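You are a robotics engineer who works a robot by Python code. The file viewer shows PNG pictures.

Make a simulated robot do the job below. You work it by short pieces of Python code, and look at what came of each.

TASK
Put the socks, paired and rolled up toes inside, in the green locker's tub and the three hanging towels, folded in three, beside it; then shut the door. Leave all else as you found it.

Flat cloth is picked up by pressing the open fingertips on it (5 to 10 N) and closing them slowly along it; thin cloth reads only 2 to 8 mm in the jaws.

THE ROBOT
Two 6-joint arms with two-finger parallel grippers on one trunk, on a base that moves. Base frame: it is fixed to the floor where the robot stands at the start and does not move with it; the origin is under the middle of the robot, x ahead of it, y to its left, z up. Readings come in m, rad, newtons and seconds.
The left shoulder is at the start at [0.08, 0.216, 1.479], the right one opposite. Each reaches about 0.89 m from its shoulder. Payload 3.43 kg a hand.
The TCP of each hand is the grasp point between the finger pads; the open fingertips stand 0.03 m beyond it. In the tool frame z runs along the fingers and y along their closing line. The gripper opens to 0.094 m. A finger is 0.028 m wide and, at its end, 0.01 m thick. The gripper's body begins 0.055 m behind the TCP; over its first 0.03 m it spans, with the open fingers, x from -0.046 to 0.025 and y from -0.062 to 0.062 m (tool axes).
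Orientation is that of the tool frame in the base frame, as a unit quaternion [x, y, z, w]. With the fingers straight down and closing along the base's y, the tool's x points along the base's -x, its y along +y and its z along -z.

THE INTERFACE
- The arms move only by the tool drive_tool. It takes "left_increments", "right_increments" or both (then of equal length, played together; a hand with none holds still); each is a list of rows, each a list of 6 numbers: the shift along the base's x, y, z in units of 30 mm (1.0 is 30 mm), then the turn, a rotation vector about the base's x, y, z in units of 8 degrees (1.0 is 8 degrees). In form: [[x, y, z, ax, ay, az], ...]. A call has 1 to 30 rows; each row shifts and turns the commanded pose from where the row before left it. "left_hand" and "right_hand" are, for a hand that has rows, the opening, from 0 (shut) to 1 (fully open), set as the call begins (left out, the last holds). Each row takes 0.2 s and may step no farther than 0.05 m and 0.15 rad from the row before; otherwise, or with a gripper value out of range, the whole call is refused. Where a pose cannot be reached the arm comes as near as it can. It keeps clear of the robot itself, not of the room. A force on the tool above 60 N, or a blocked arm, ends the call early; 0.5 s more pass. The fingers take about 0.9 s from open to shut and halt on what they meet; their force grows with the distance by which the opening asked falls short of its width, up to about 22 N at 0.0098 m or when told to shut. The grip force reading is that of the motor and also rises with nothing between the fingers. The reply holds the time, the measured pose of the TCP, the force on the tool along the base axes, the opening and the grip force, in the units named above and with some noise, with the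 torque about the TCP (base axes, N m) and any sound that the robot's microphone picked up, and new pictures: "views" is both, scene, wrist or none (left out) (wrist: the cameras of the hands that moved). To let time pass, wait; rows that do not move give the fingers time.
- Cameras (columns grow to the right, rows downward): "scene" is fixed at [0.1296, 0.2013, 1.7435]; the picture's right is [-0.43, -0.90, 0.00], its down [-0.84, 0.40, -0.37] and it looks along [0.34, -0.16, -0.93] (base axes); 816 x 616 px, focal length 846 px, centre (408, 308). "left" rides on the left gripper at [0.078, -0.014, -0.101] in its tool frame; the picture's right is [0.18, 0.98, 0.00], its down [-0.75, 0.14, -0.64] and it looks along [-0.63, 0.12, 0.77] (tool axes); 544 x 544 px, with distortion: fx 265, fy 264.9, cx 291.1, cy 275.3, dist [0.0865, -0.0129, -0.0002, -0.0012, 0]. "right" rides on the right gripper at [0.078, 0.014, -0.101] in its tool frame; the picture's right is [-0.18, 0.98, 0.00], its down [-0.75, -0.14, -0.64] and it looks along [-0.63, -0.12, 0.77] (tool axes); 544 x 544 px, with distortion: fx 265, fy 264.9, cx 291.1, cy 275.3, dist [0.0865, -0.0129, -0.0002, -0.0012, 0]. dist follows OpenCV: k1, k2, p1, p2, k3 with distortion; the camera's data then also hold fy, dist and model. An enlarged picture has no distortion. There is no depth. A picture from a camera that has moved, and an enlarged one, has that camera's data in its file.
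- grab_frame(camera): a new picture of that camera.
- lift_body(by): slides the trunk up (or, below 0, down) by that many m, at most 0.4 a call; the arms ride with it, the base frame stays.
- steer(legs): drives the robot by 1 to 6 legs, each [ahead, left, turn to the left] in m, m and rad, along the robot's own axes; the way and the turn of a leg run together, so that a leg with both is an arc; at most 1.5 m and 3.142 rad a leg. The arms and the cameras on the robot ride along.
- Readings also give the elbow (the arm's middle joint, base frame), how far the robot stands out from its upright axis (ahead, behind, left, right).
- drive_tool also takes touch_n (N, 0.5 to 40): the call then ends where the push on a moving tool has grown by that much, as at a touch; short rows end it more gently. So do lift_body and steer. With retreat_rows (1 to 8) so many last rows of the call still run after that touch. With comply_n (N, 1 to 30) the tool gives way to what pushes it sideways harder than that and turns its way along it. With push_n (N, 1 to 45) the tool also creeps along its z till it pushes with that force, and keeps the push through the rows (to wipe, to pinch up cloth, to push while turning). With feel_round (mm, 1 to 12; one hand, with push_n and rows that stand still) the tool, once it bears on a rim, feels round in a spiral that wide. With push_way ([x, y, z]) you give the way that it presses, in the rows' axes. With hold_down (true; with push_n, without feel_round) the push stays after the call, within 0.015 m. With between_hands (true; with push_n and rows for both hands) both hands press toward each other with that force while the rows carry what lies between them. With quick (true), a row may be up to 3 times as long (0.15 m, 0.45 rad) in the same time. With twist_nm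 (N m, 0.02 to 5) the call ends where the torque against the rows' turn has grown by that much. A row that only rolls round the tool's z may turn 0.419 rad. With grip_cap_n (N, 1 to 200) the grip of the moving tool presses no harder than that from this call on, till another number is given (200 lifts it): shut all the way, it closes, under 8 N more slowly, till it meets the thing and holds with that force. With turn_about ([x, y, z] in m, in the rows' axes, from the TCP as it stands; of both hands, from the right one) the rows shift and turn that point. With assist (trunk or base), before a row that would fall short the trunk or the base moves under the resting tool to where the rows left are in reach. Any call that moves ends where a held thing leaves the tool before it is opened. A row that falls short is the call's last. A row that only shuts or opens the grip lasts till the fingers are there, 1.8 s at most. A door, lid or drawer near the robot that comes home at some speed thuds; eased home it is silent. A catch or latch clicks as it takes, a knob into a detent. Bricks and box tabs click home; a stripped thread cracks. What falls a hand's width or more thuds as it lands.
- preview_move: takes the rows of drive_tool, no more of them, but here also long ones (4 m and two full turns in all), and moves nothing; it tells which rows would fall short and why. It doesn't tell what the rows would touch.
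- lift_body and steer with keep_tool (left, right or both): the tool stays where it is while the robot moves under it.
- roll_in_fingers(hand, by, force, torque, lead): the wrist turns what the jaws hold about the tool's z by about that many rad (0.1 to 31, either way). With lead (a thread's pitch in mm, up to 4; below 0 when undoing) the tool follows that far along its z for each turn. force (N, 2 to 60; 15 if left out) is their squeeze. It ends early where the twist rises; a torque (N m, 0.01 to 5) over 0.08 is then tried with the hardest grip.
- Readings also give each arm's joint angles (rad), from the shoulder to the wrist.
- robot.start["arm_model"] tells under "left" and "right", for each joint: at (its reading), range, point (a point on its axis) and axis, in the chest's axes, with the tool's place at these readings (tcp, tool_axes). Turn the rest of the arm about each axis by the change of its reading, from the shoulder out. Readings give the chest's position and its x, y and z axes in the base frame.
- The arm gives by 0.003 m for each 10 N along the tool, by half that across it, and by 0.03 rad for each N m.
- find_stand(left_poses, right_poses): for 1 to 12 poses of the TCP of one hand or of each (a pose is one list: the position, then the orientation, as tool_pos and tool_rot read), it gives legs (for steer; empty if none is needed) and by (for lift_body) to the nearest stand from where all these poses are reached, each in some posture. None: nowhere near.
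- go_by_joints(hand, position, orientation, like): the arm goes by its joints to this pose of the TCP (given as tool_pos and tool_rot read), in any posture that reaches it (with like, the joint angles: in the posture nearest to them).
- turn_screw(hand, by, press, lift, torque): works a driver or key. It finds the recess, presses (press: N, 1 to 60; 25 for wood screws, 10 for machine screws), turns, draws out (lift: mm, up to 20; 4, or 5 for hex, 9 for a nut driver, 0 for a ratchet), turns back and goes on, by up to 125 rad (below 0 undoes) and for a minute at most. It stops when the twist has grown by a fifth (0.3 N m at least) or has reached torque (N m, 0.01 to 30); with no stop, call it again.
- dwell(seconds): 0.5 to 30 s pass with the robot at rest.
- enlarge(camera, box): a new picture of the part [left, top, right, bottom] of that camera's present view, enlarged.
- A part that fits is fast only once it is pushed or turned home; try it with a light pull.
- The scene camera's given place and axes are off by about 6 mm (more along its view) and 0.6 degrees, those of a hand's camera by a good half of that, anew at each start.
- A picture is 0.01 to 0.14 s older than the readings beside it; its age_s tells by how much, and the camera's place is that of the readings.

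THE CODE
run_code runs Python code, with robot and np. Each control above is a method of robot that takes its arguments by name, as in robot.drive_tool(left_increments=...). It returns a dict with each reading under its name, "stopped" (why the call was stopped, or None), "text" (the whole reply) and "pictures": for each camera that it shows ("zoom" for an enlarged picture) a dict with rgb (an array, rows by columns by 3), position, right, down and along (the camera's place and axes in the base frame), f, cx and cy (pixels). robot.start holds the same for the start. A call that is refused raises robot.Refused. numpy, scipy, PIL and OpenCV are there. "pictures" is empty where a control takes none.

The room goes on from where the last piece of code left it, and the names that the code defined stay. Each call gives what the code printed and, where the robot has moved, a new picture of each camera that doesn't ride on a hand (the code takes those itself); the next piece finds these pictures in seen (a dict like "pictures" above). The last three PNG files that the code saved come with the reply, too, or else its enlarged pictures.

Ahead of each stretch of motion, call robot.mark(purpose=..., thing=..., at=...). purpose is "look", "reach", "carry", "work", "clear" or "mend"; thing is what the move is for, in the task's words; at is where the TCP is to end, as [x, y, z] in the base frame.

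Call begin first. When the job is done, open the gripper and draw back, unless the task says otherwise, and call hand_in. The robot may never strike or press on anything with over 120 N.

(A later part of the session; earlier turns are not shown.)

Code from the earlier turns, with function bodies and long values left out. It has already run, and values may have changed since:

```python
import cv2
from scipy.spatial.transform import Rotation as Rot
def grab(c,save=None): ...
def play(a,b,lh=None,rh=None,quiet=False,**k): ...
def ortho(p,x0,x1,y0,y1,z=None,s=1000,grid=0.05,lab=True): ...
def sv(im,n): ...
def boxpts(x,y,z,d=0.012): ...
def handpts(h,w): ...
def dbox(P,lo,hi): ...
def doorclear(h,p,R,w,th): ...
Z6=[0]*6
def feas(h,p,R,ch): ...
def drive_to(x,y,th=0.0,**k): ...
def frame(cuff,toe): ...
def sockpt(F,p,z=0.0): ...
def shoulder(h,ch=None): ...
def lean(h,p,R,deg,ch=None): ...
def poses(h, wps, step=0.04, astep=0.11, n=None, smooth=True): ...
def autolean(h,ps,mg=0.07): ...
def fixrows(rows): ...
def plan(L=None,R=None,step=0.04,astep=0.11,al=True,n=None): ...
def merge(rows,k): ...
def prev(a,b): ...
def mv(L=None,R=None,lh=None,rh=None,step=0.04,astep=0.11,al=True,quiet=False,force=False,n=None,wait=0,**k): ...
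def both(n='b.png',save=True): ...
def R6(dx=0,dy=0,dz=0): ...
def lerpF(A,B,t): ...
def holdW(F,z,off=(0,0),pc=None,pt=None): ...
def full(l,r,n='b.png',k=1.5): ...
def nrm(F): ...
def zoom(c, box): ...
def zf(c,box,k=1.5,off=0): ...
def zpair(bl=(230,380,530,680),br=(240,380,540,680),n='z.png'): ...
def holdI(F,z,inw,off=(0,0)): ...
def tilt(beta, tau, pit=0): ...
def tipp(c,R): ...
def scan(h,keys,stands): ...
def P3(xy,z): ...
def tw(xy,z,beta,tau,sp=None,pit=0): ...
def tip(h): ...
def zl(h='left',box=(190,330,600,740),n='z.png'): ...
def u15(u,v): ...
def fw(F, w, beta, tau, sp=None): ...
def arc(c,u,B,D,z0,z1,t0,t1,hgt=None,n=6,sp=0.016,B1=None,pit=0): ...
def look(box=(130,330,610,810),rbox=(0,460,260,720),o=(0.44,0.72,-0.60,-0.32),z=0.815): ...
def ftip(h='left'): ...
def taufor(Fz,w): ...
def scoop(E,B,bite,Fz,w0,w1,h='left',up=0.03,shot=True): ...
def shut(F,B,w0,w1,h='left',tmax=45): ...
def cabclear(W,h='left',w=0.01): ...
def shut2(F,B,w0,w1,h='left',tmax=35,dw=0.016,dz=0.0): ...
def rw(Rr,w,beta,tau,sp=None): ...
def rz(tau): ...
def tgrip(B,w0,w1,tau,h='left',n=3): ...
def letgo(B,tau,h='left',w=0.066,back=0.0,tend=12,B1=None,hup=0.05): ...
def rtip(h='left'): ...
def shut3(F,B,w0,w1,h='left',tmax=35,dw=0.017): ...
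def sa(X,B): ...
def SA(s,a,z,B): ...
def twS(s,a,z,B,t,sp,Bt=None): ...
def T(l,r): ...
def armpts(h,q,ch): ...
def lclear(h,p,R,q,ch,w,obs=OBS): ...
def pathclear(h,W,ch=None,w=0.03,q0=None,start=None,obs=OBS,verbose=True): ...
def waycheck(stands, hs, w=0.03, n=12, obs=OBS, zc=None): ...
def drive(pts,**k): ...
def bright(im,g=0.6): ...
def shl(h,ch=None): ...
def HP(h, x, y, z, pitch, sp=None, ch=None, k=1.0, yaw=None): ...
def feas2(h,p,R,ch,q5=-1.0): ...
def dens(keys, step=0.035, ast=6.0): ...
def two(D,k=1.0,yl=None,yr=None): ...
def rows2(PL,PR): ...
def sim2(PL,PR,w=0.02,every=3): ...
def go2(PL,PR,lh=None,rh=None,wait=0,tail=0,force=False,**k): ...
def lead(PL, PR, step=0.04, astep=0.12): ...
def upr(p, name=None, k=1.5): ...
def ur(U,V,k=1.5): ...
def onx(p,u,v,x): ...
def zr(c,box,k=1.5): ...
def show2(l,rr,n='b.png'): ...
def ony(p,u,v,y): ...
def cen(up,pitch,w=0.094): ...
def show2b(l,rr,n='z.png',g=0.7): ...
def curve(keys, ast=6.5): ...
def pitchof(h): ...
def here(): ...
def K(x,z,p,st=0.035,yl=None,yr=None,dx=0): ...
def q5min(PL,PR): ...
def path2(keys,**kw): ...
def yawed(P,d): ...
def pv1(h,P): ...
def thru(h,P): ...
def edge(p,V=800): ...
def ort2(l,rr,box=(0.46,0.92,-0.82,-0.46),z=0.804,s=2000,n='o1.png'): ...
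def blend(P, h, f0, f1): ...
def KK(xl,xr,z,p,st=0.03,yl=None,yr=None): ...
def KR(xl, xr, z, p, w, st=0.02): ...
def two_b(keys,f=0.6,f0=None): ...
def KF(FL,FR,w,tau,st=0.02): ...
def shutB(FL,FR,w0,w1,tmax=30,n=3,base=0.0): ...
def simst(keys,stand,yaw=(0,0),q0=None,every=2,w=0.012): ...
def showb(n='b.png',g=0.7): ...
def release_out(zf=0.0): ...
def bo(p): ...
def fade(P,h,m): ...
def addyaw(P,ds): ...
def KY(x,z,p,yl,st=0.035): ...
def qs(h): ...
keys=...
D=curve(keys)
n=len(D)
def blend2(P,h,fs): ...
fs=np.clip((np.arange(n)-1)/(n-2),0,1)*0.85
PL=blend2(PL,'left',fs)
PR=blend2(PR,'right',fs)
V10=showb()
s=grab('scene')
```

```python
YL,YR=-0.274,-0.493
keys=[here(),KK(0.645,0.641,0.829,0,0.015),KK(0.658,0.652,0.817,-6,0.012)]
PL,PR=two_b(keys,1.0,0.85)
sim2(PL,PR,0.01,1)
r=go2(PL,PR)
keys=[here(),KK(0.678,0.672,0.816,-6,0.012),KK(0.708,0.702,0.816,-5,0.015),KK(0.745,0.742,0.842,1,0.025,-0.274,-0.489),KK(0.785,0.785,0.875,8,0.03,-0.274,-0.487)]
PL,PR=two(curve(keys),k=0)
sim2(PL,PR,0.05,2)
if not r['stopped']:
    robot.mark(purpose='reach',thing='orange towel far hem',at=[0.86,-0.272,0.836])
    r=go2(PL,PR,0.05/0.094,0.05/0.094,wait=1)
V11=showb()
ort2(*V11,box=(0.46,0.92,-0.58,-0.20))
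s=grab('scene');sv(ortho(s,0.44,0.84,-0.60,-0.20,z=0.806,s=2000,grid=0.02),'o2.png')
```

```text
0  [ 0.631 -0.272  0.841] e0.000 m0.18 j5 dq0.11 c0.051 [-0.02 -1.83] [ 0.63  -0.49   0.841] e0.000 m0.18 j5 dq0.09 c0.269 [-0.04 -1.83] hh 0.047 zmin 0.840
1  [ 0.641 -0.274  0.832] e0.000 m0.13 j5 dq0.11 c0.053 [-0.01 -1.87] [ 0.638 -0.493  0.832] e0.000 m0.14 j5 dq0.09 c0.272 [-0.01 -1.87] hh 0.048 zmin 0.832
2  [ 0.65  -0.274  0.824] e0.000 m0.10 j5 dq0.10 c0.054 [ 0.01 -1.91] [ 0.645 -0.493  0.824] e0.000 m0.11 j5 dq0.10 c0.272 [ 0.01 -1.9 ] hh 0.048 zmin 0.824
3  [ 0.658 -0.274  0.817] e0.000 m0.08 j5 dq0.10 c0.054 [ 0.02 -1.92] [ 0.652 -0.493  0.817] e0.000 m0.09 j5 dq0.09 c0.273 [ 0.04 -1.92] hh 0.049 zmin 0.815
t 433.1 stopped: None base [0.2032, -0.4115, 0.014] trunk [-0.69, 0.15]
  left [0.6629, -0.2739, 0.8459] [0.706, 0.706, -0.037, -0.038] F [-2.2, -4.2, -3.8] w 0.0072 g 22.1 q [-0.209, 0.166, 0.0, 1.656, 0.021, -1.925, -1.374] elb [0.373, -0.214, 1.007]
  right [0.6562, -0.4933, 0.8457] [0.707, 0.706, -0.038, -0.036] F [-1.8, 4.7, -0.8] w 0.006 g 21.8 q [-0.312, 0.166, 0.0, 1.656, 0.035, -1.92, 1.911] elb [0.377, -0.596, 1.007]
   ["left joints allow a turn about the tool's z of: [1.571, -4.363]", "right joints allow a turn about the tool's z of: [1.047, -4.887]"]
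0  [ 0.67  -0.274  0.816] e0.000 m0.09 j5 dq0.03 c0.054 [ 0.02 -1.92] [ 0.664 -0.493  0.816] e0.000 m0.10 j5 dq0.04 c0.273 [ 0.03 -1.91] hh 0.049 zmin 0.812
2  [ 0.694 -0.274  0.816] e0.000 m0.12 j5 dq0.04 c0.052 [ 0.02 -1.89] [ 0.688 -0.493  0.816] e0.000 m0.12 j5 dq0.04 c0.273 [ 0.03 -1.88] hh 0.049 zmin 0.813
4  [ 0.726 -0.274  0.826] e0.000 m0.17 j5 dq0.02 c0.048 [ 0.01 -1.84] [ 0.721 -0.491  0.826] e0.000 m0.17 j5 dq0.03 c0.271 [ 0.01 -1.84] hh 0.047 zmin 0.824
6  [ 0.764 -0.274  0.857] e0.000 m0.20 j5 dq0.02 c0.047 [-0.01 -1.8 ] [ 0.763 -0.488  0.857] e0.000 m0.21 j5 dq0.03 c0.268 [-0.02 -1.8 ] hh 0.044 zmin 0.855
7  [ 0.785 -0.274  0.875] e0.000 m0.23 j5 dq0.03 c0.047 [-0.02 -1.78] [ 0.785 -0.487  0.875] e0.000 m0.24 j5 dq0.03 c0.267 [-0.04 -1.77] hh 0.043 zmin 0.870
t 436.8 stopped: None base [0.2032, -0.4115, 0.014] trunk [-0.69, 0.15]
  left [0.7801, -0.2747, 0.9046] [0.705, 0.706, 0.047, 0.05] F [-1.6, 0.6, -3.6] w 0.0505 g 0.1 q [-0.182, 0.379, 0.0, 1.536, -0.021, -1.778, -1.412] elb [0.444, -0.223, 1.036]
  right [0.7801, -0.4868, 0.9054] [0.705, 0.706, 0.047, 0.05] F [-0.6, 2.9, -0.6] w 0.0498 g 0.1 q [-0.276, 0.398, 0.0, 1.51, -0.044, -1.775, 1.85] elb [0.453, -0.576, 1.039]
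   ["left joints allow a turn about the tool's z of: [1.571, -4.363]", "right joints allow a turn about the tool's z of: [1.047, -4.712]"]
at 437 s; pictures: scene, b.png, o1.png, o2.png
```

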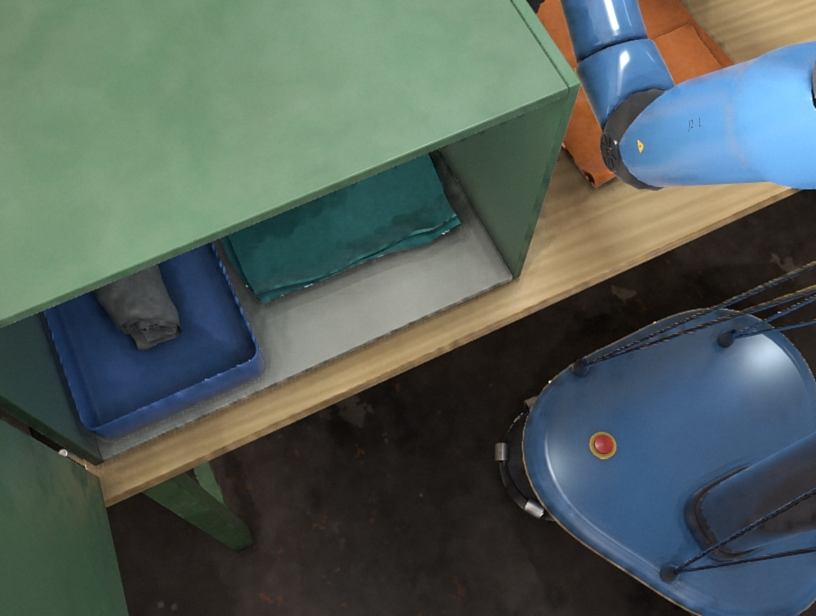

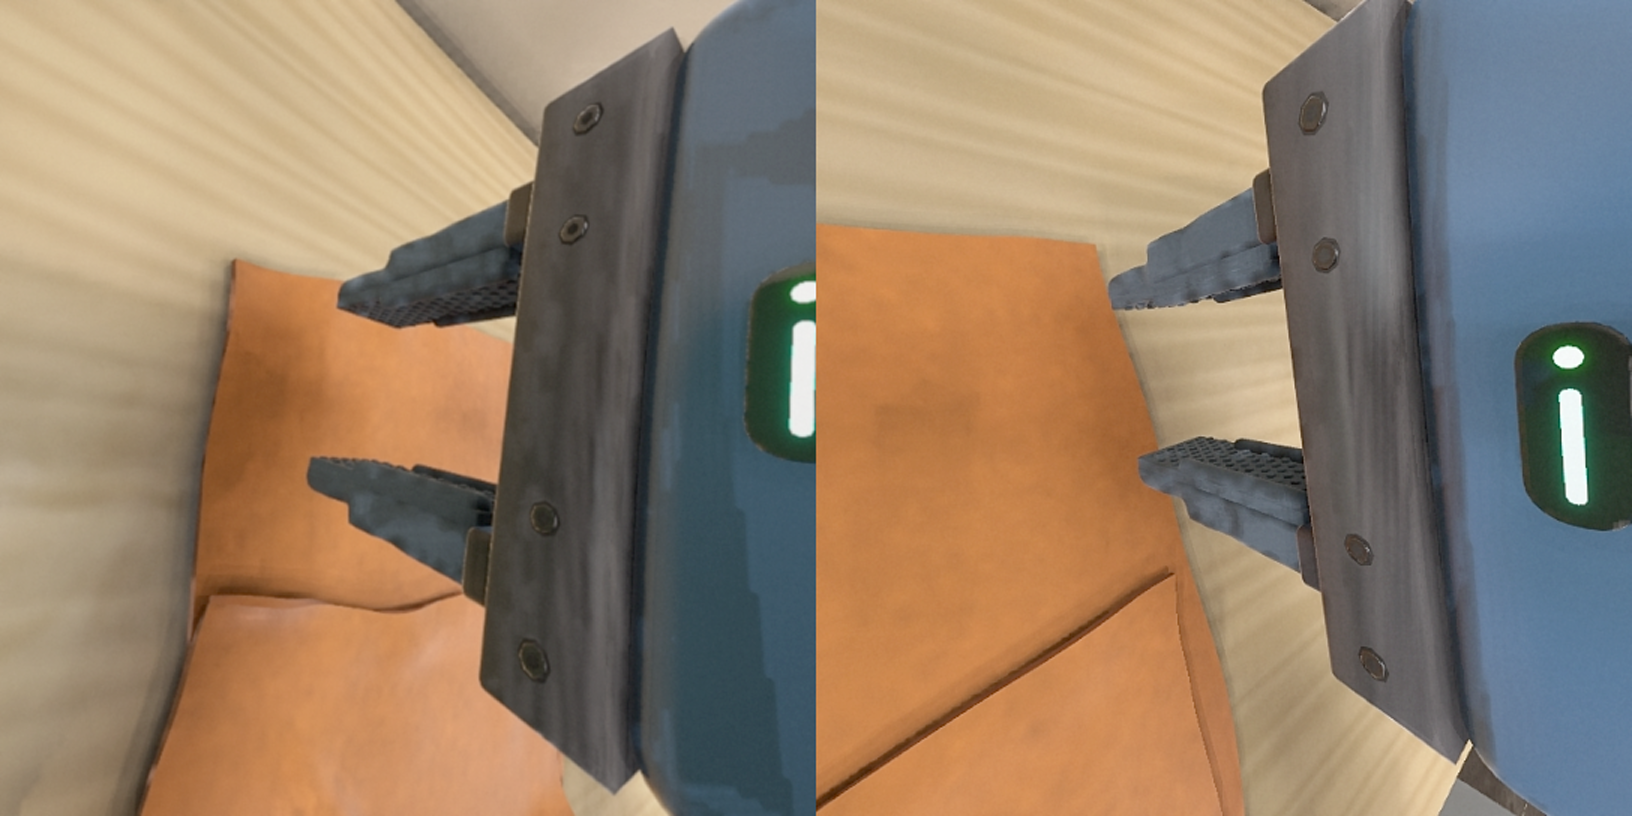

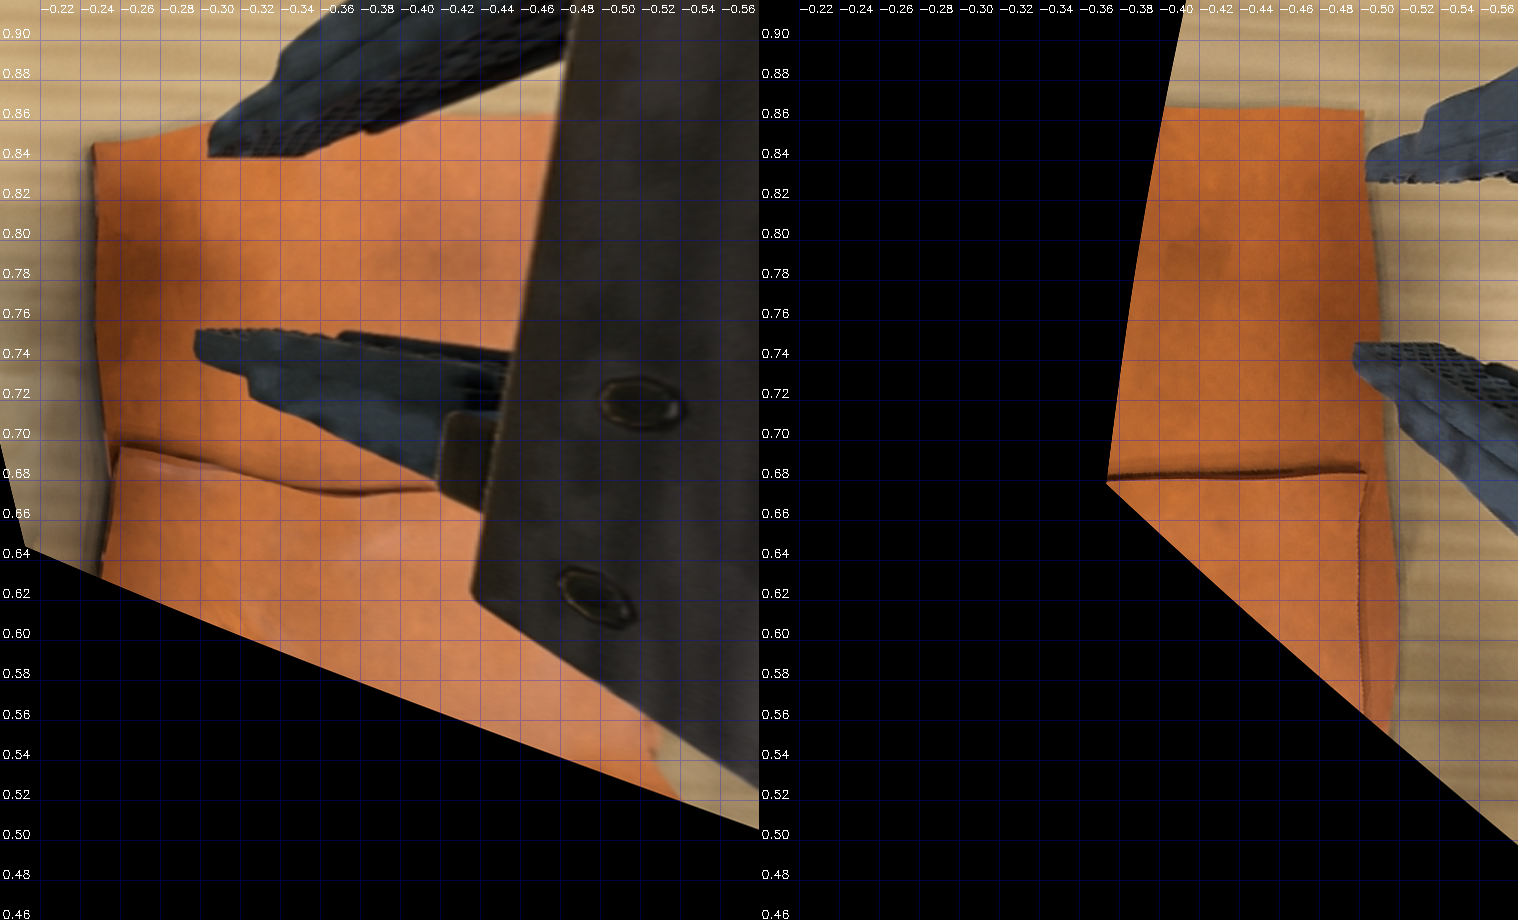

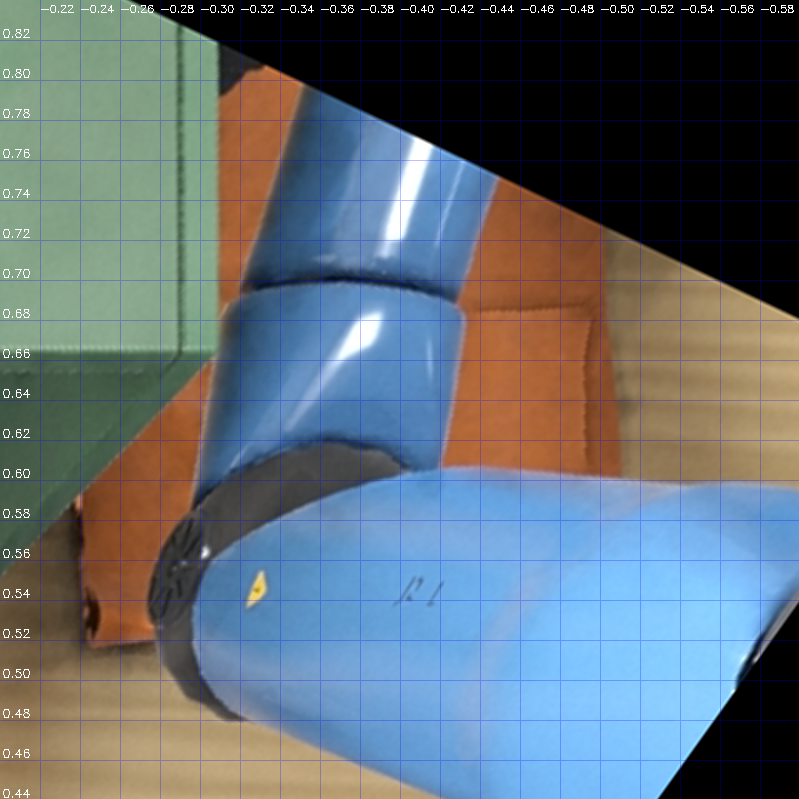

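```python
import linecache
ks=[k for k in linecache.cache if k.startswith('code')]
YL,YR=-0.267,-0.484
robot.mark(purpose='reach',thing='orange towel far hem',at=[0.845,-0.267,0.834])
keys=[here(),KK(0.826,0.836,0.845,1,0.03),KK(0.8425,0.854,0.815,-4,0.015),KK(0.8435,0.855,0.806,-4,0.006)]
PL,PR=two(curve(keys),k=0);sim2(PL,PR,w=0.05,every=2)
r=go2(PL,PR)
r=play([Z6]*2,[Z6]*2,push_n=6)
print(tip('left'),tip('right'))
l,rr=showb()
```

```text
0  [ 0.809 -0.27   0.86 ] e0.000 m0.27 j5 dq0.21 c0.043 [-0.01 -1.74] [ 0.815 -0.485  0.86 ] e0.000 m0.29 j5 dq0.25 c0.265 [-0.02 -1.72] hh 0.046 zmin 0.857
2  [ 0.835 -0.267  0.832] e0.000 m0.37 j5 dq0.18 c0.040 [ 0.   -1.63] [ 0.846 -0.484  0.832] e0.000 m0.43 j5 dq0.21 c0.264 [ 0.01 -1.57] hh 0.047 zmin 0.831
4  [ 0.843 -0.267  0.811] e0.000 m0.48 j5 dq0.07 c0.043 [ 0.01 -1.53] [ 0.855 -0.484  0.811] e0.000 m0.44 j3 dq0.12 c0.264 [ 0.02 -1.41] hh 0.047 zmin 0.809
5  [ 0.843 -0.267  0.806] e0.000 m0.51 j5 dq0.03 c0.043 [ 0.01 -1.5 ] [ 0.855 -0.484  0.806] e0.000 m0.36 j3 dq0.07 c0.264 [ 0.02 -1.37] hh 0.047 zmin 0.804
t 438.4 stopped: None base [0.2031, -0.4115, 0.014] trunk [-0.69, 0.15]
  left [0.8454, -0.2671, 0.8365] [0.707, 0.706, -0.02, -0.026] F [-1.5, -1.8, -2.5] w 0.0505 g 0.0 q [-0.143, 0.756, 0.0, 0.682, 0.0, -1.503, -1.447] elb [0.551, -0.23, 1.12]
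  right [0.8568, -0.485, 0.8364] [0.707, 0.707, -0.021, -0.027] F [0.0, 3.6, 1.8] w 0.0498 g 0.1 q [-0.218, 0.887, 0.0, 0.424, 0.024, -1.375, 1.799] elb [0.582, -0.556, 1.159]
   ["left joints allow a turn about the tool's z of: [1.571, -4.363]", "right joints allow a turn about the tool's z of: [1.222, -4.712]"]
t 439.2 stopped: None base [0.2031, -0.4115, 0.014] trunk [-0.69, 0.15]
  left [0.8444, -0.2673, 0.8324] [0.707, 0.706, -0.02, -0.025] F [-3.5, -2.1, 5.2] w 0.05 g 0.1 q [-0.143, 0.761, 0.0, 0.654, 0.0, -1.48, -1.447] elb [0.553, -0.23, 1.122]
  right [0.8551, -0.4844, 0.8338] [0.706, 0.707, -0.021, -0.027] F [-0.3, 2.2, -0.1] w 0.0498 g 0.1 q [-0.218, 0.897, 0.0, 0.391, 0.024, -1.354, 1.799] elb [0.584, -0.555, 1.162]
   ["left joints allow a turn about the tool's z of: [1.571, -4.363]", "right joints allow a turn about the tool's z of: [1.222, -4.712]"]
[ 0.8425 -0.2671  0.8025] [ 0.8531 -0.4841  0.8039]
at 439 s; pictures: scene, b.png
```

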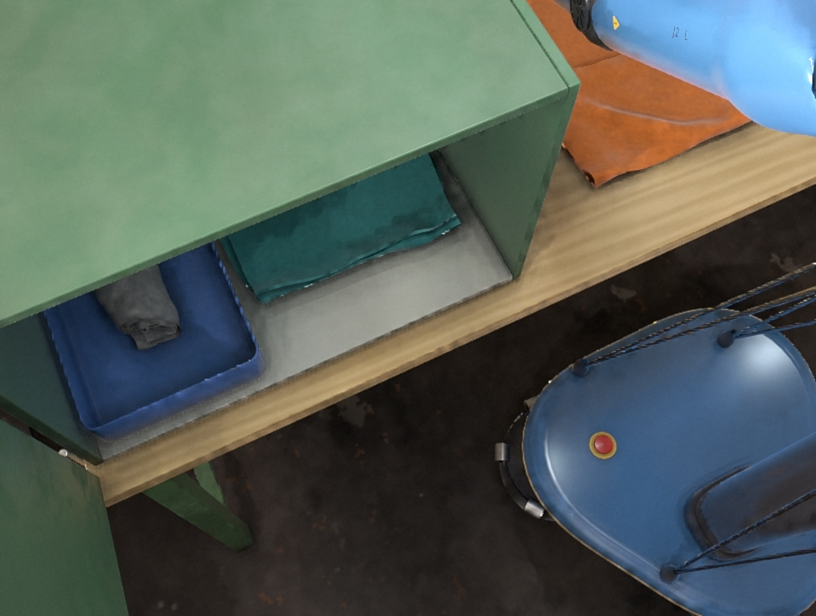

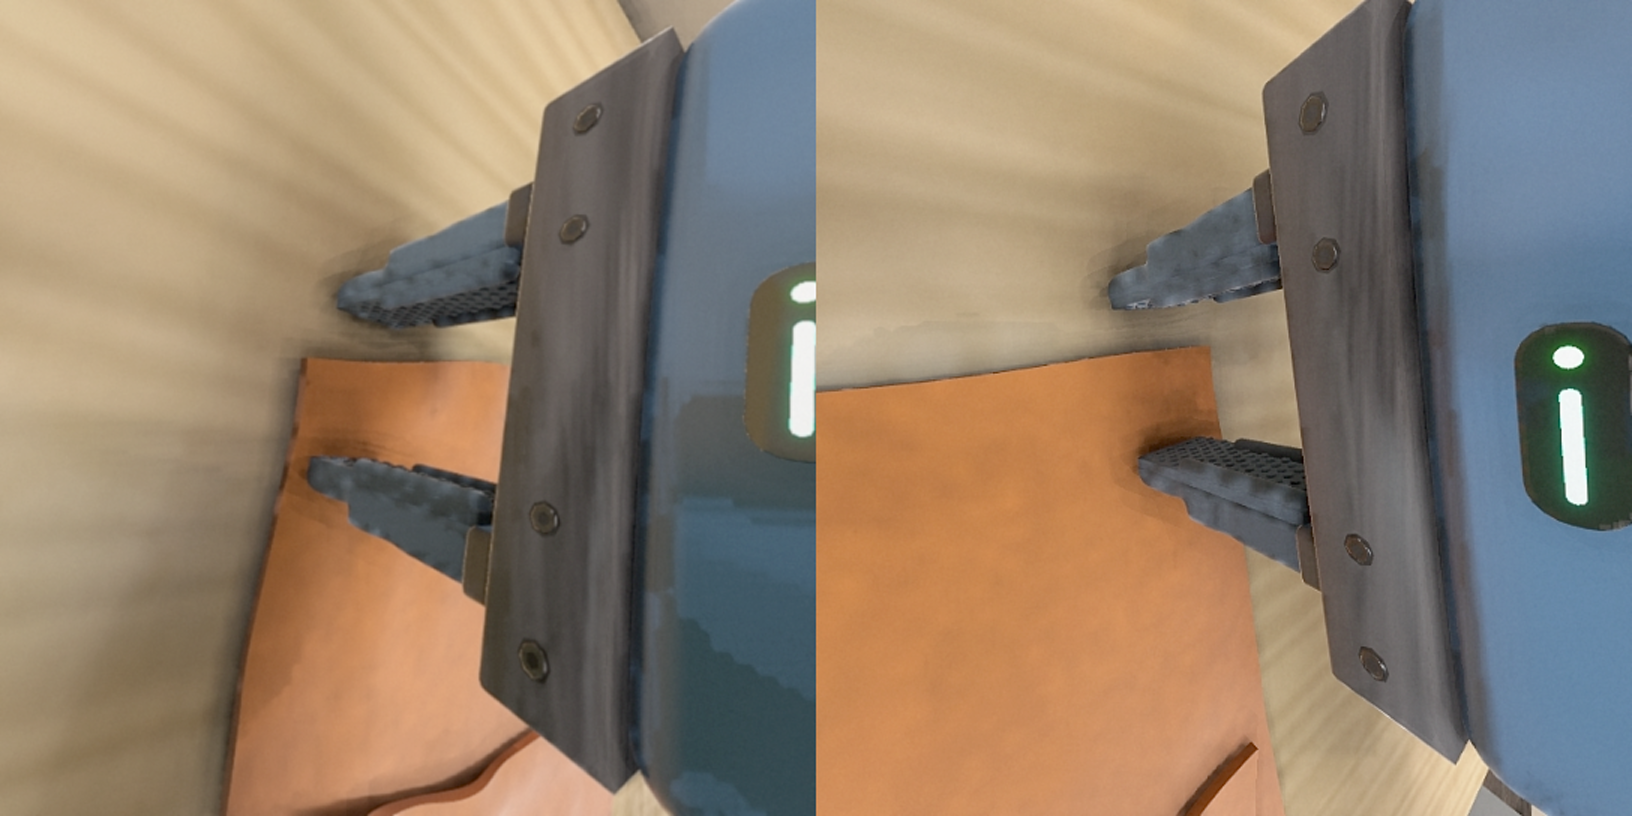

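```python
robot.mark(purpose='work',thing='orange towel',at=[0.52,-0.27,0.843])
a=[[-0.010/0.03,0,0.0006/0.03,0,0,0],[-0.010/0.03,0,0.0003/0.03,0,0,0],Z6];b=[[-0.010/0.03,0,-0.0018/0.03,0,0,0],[-0.010/0.03,0,0,0,0,0],Z6]
r=play(a,b,0.0,0.0)
l,rr=both(save=False);show2b(l,rr,'b.png')
z1=zr('left',(240,290,440,490));z2=zr('right',(260,290,460,490));show2b(z1,z2)
print(tip('left'),tip('right'))
```

```text
t 440.7 stopped: None base [0.2032, -0.4115, 0.014] trunk [-0.69, 0.15]
  left [0.8247, -0.2672, 0.833] [0.707, 0.707, -0.022, -0.025] F [-3.6, -0.4, 1.2] w 0.005 g 22.1 q [-0.147, 0.658, 0.0, 0.848, 0.005, -1.573, -1.442] elb [0.527, -0.228, 1.095]
  right [0.836, -0.484, 0.8332] [0.705, 0.708, -0.024, -0.025] F [-1.5, 4.5, 1.6] w 0.0048 g 22.0 q [-0.229, 0.745, 0.0, 0.688, 0.017, -1.499, 1.813] elb [0.551, -0.56, 1.118]
   ["left joints allow a turn about the tool's z of: [1.571, -4.363]", "right joints allow a turn about the tool's z of: [1.047, -4.712]"]
[ 0.8227 -0.2671  0.8031] [ 0.8339 -0.484   0.8033]
at 441 s; pictures: scene, b.png, z.png
```

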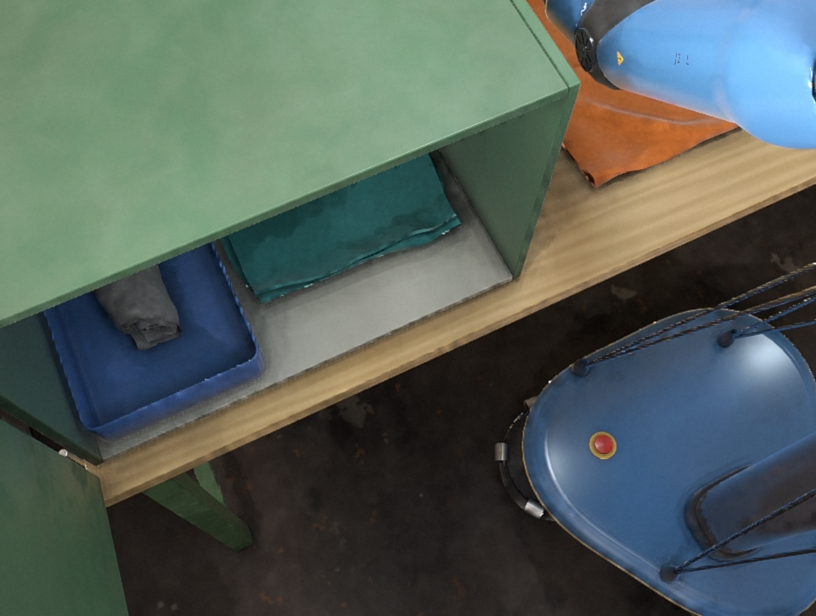

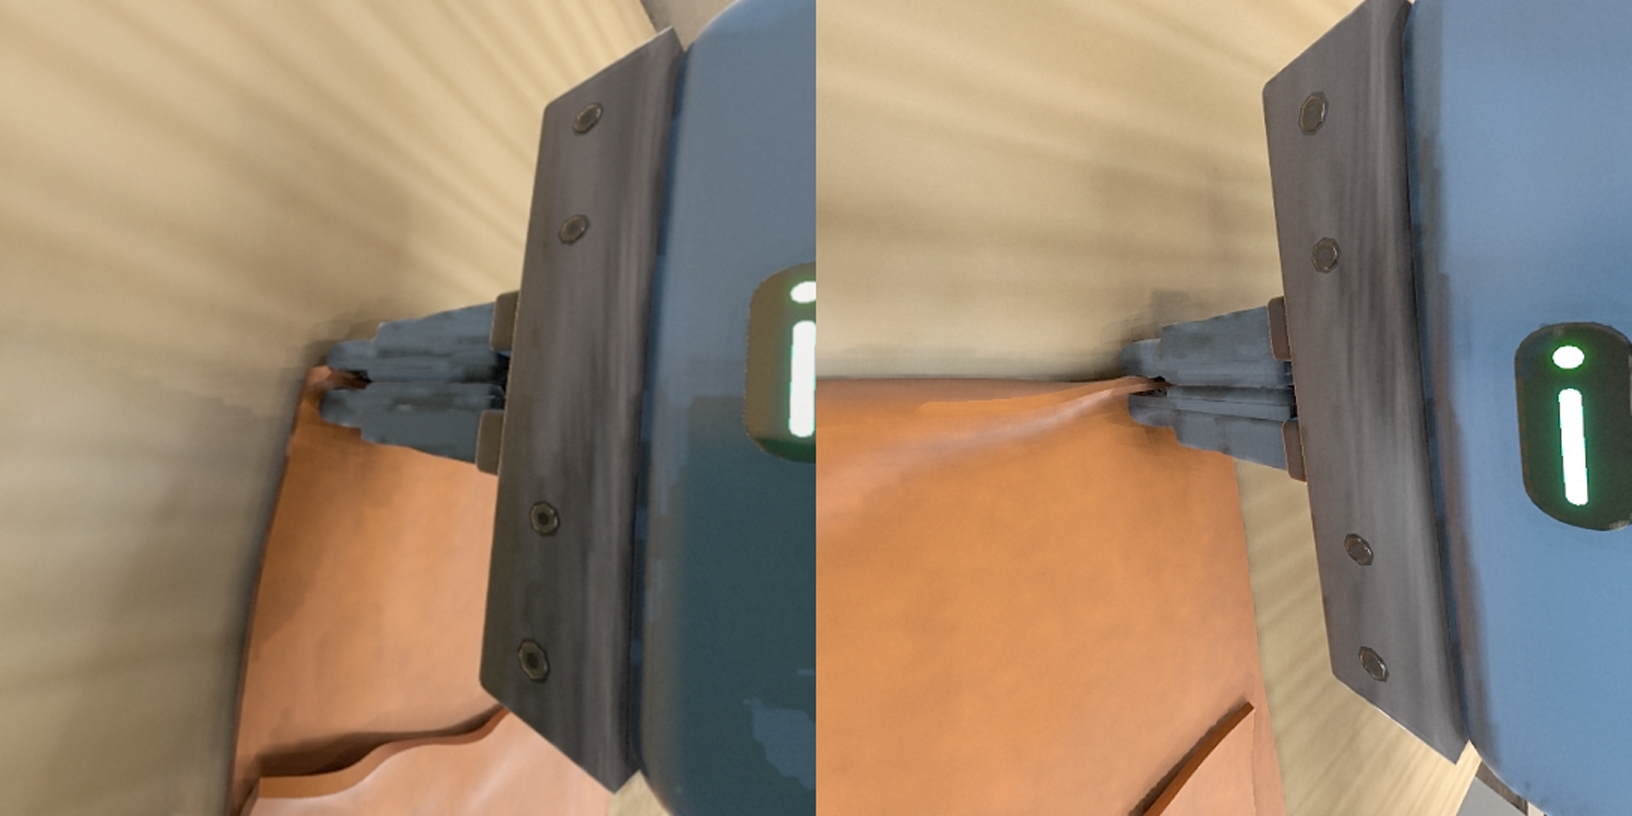

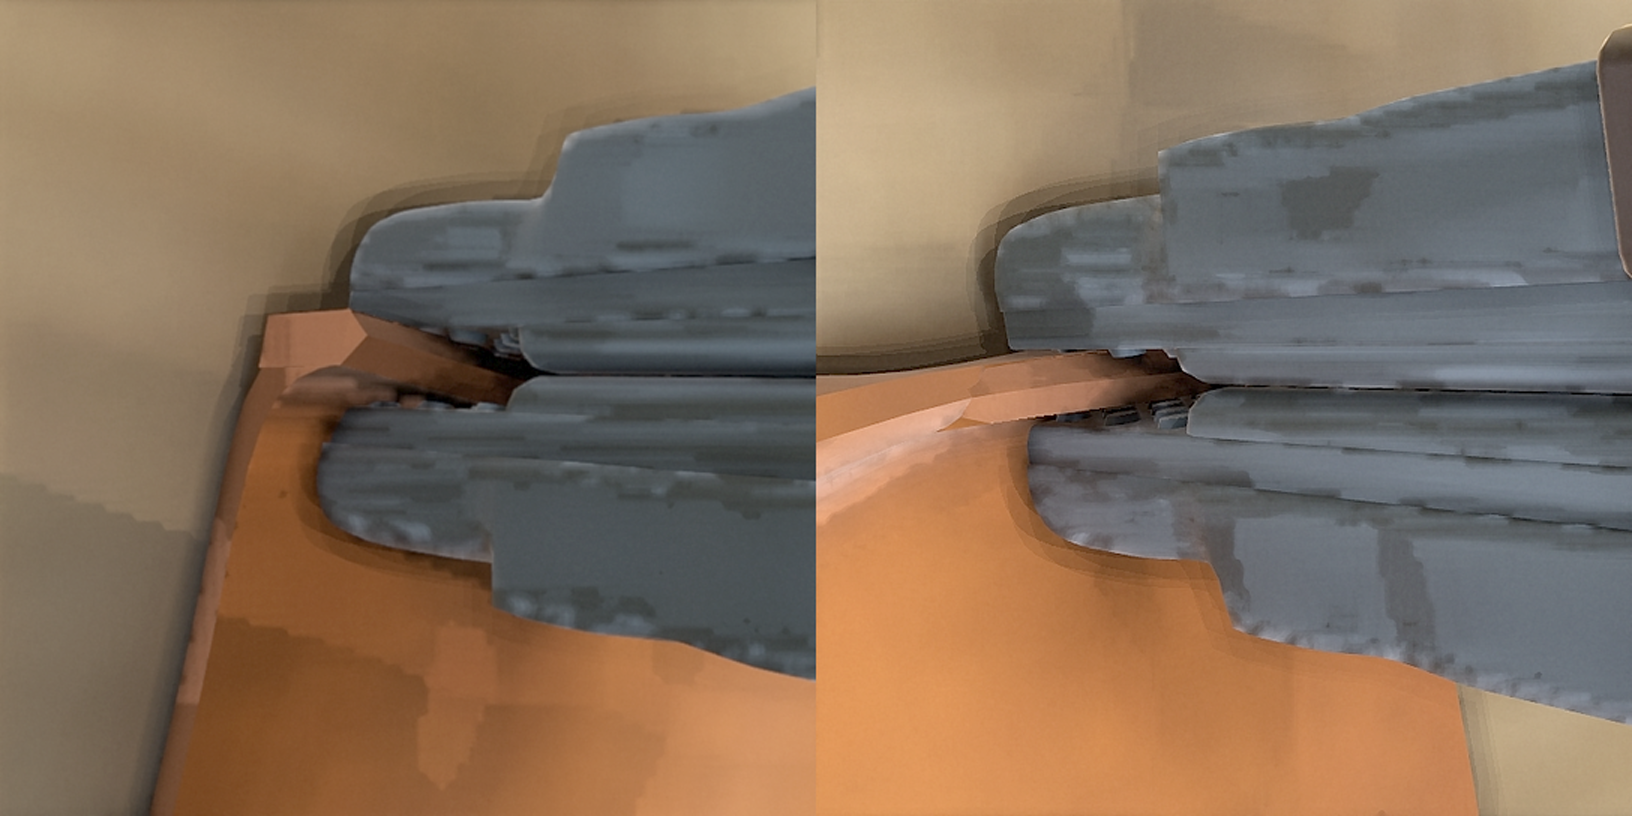

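```python
keys=[here(),(0.812,-0.267,0.825,0.822,-0.484,0.825,0,0.015),(0.762,-0.268,0.878,0.768,-0.486,0.882,10,0.025),(0.695,-0.270,0.921,0.697,-0.488,0.927,24,0.025),(0.628,-0.271,0.882,0.628,-0.489,0.885,36,0.025),(0.578,-0.272,0.836,0.576,-0.490,0.837,44,0.02),(0.560,-0.272,0.823,0.558,-0.490,0.823,46,0.01)]
YL,YR=-0.272,-0.490
PL,PR=two(curve(keys));PL=blend(PL,'left',1,0.6);PR=blend(PR,'right',1,0.6);sim2(PL,PR,every=3)
print([round(float(a[0][1]-b[0][1]),3) for a,b in zip(PL,PR)])
r=go2(PL,PR)
l,rr=showb();ort2(l,rr,z=0.811,box=(0.46,0.76,-0.56,-0.22),s=2400)
s=grab('scene');sv(ortho(s,0.44,0.84,-0.60,-0.20,z=0.81,s=2000,grid=0.02),'o2.png')
```

```text
0  [ 0.818 -0.267  0.815] e0.000 m0.38 j5 dq0.15 c0.041 [ 0.   -1.62] [ 0.828 -0.484  0.815] e0.000 m0.44 j5 dq0.19 c0.264 [ 0.01 -1.57] hh 0.047 zmin 0.815
3  [ 0.78  -0.268  0.862] e0.000 m0.24 j5 dq0.17 c0.044 [-0.02 -1.76] [ 0.787 -0.485  0.865] e0.000 m0.26 j5 dq0.19 c0.265 [-0.03 -1.75] hh 0.047 zmin 0.860
6  [ 0.725 -0.269  0.909] e0.000 m0.22 j5 dq0.14 c0.047 [-0.05 -1.79] [ 0.729 -0.487  0.914] e0.000 m0.21 j5 dq0.15 c0.267 [-0.09 -1.8 ] hh 0.048 zmin 0.903
9  [ 0.665 -0.27   0.91 ] e0.000 m0.35 j3 dq0.12 c0.046 [-0.1  -1.56] [ 0.666 -0.488  0.915] e0.000 m0.38 j3 dq0.11 c0.271 [-0.18 -1.6 ] hh 0.052 zmin 0.900
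12  [ 0.611 -0.271  0.868] e0.000 m0.33 j3 dq0.13 c0.043 [-0.19 -1.15] [ 0.61  -0.489  0.87 ] e0.000 m0.36 j3 dq0.12 c0.276 [-0.31 -1.22] hh 0.058 zmin 0.855
15  [ 0.574 -0.272  0.833] e0.000 m0.40 j3 dq0.07 c0.041 [-0.32 -0.85] [ 0.572 -0.49   0.834] e0.000 m0.43 j3 dq0.06 c0.281 [-0.47 -0.97] hh 0.065 zmin 0.819
17  [ 0.56  -0.272  0.823] e0.000 m0.43 j3 dq0.03 c0.040 [-0.38 -0.77] [ 0.558 -0.49   0.823] e0.000 m0.46 j3 dq0.03 c0.283 [-0.54 -0.9 ] hh 0.070 zmin 0.809
[0.217, 0.217, 0.217, 0.218, 0.218, 0.219, 0.219, 0.219, 0.219, 0.22, 0.22, 0.221, 0.221, 0.222, 0.223, 0.223, 0.224, 0.224]
t 445.3 stopped: None base [0.2032, -0.4115, 0.014] trunk [-0.69, 0.15]
  left [0.5385, -0.2694, 0.8417] [0.684, 0.617, 0.261, 0.288] F [0.2, -1.5, -3.4] w 0.0046 g 21.9 q [-0.496, -0.637, 0.0, 2.133, -0.389, -0.771, -1.019] elb [0.114, -0.11, 1.045]
  right [0.5372, -0.4946, 0.8422] [0.589, 0.708, 0.3, 0.247] F [0.7, 4.3, -1.2] w 0.0046 g 22.0 q [-0.756, -0.576, 0.0, 2.108, -0.532, -0.897, 2.361] elb [0.167, -0.743, 1.035]
   ["left joints allow a turn about the tool's z of: [1.92, -4.014]", "right joints allow a turn about the tool's z of: [0.524, -5.236]"]
at 445 s; pictures: scene, b.png, o1.png, o2.png
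```

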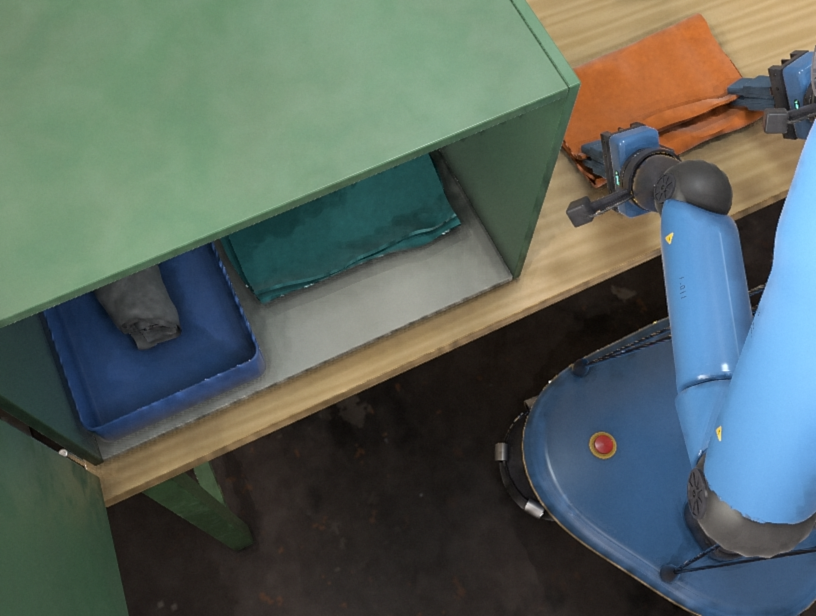

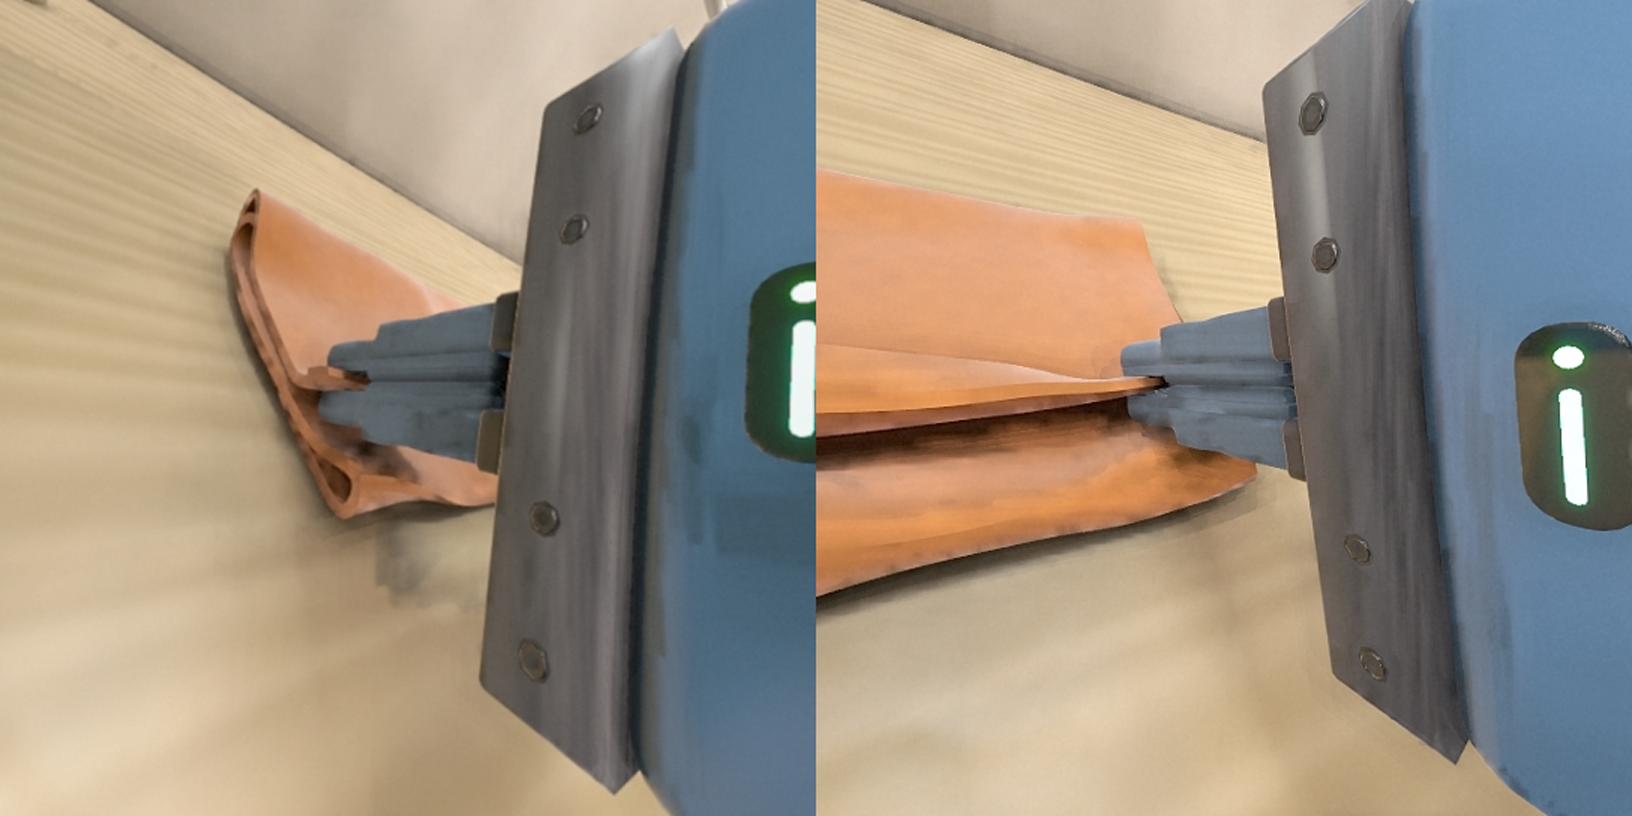

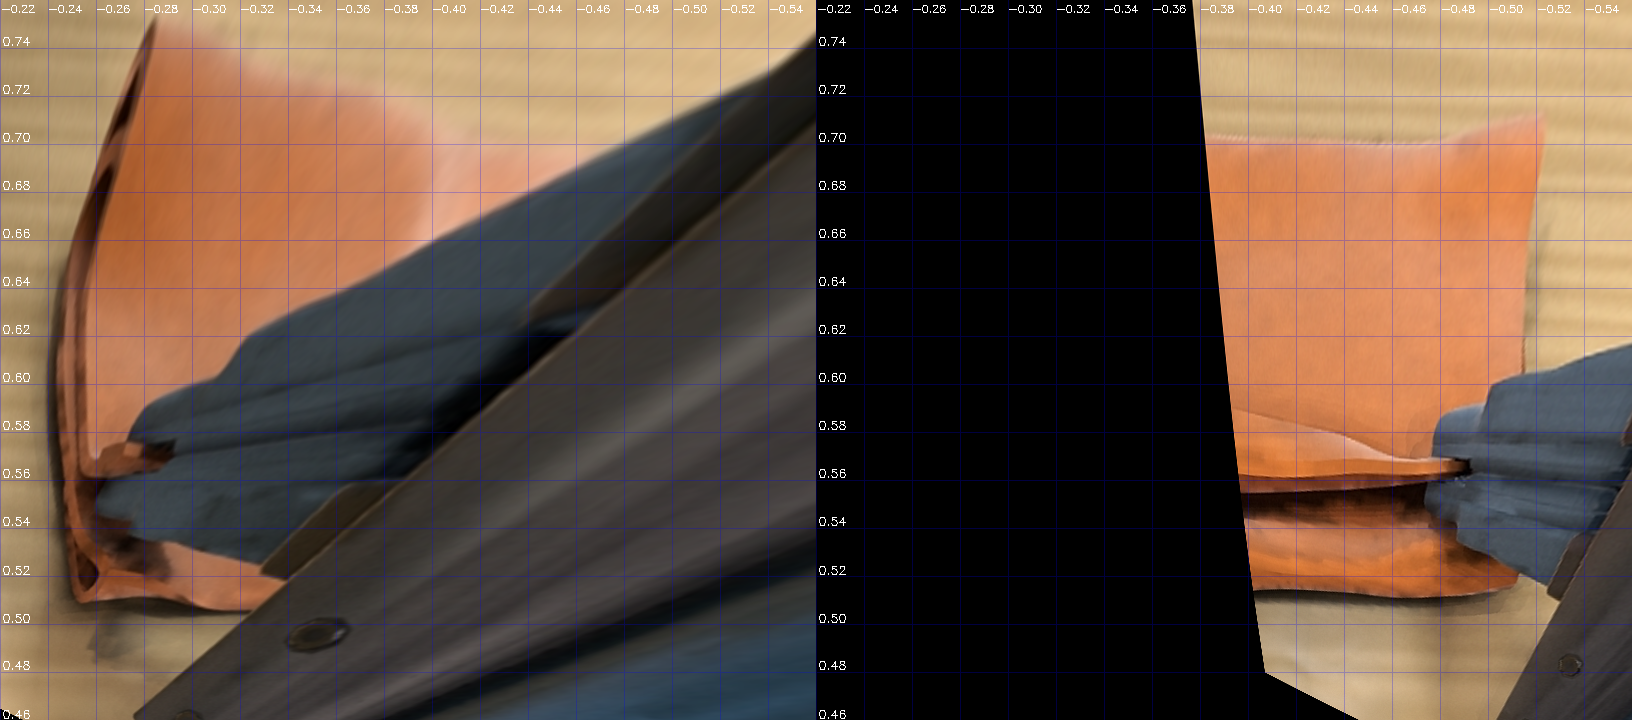

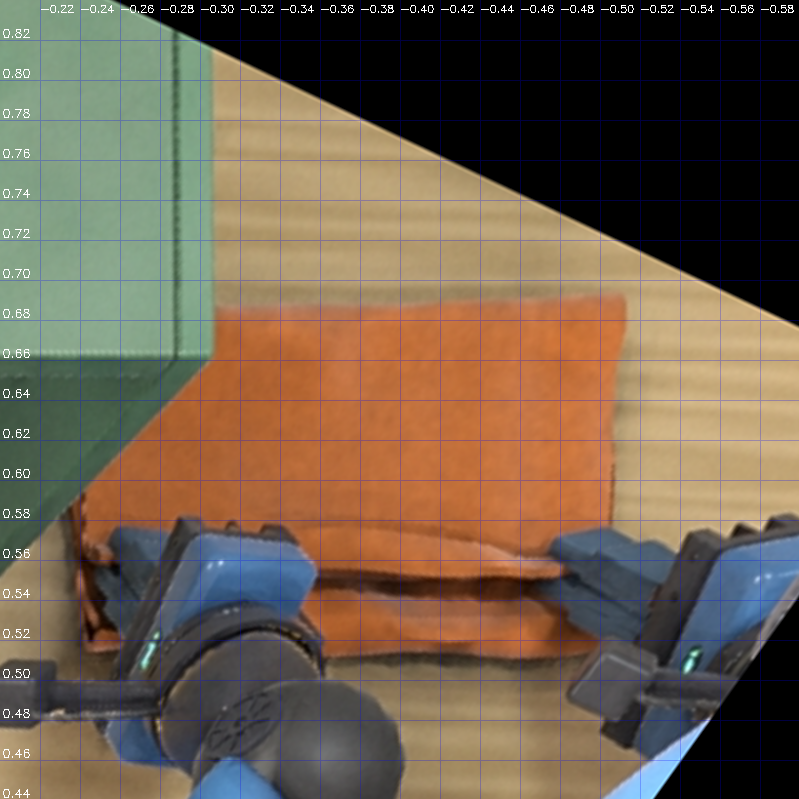

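```python
for UV in [(256,189),(232,245),(240,300),(345,517)]: print(np.round(ony(l,*ur(*UV),-0.256),3))
z1=zr('left',(190,160,490,560));z2=zr('right',(100,200,500,600))
sv(np.hstack([cv2.resize(bright(np.rot90(z1['rgb'],1).copy(),0.7),(750,1000),interpolation=cv2.INTER_CUBIC),cv2.resize(bright(np.rot90(z2['rgb'],1).copy(),0.7),(1000,1000),interpolation=cv2.INTER_CUBIC)]),'z.png')
```

```text
[ 0.67  -0.256  0.836]
[ 0.673 -0.256  0.803]
[ 0.638 -0.256  0.794]
[ 0.51  -0.256  0.809]
at 445 s; pictures: z.png
```

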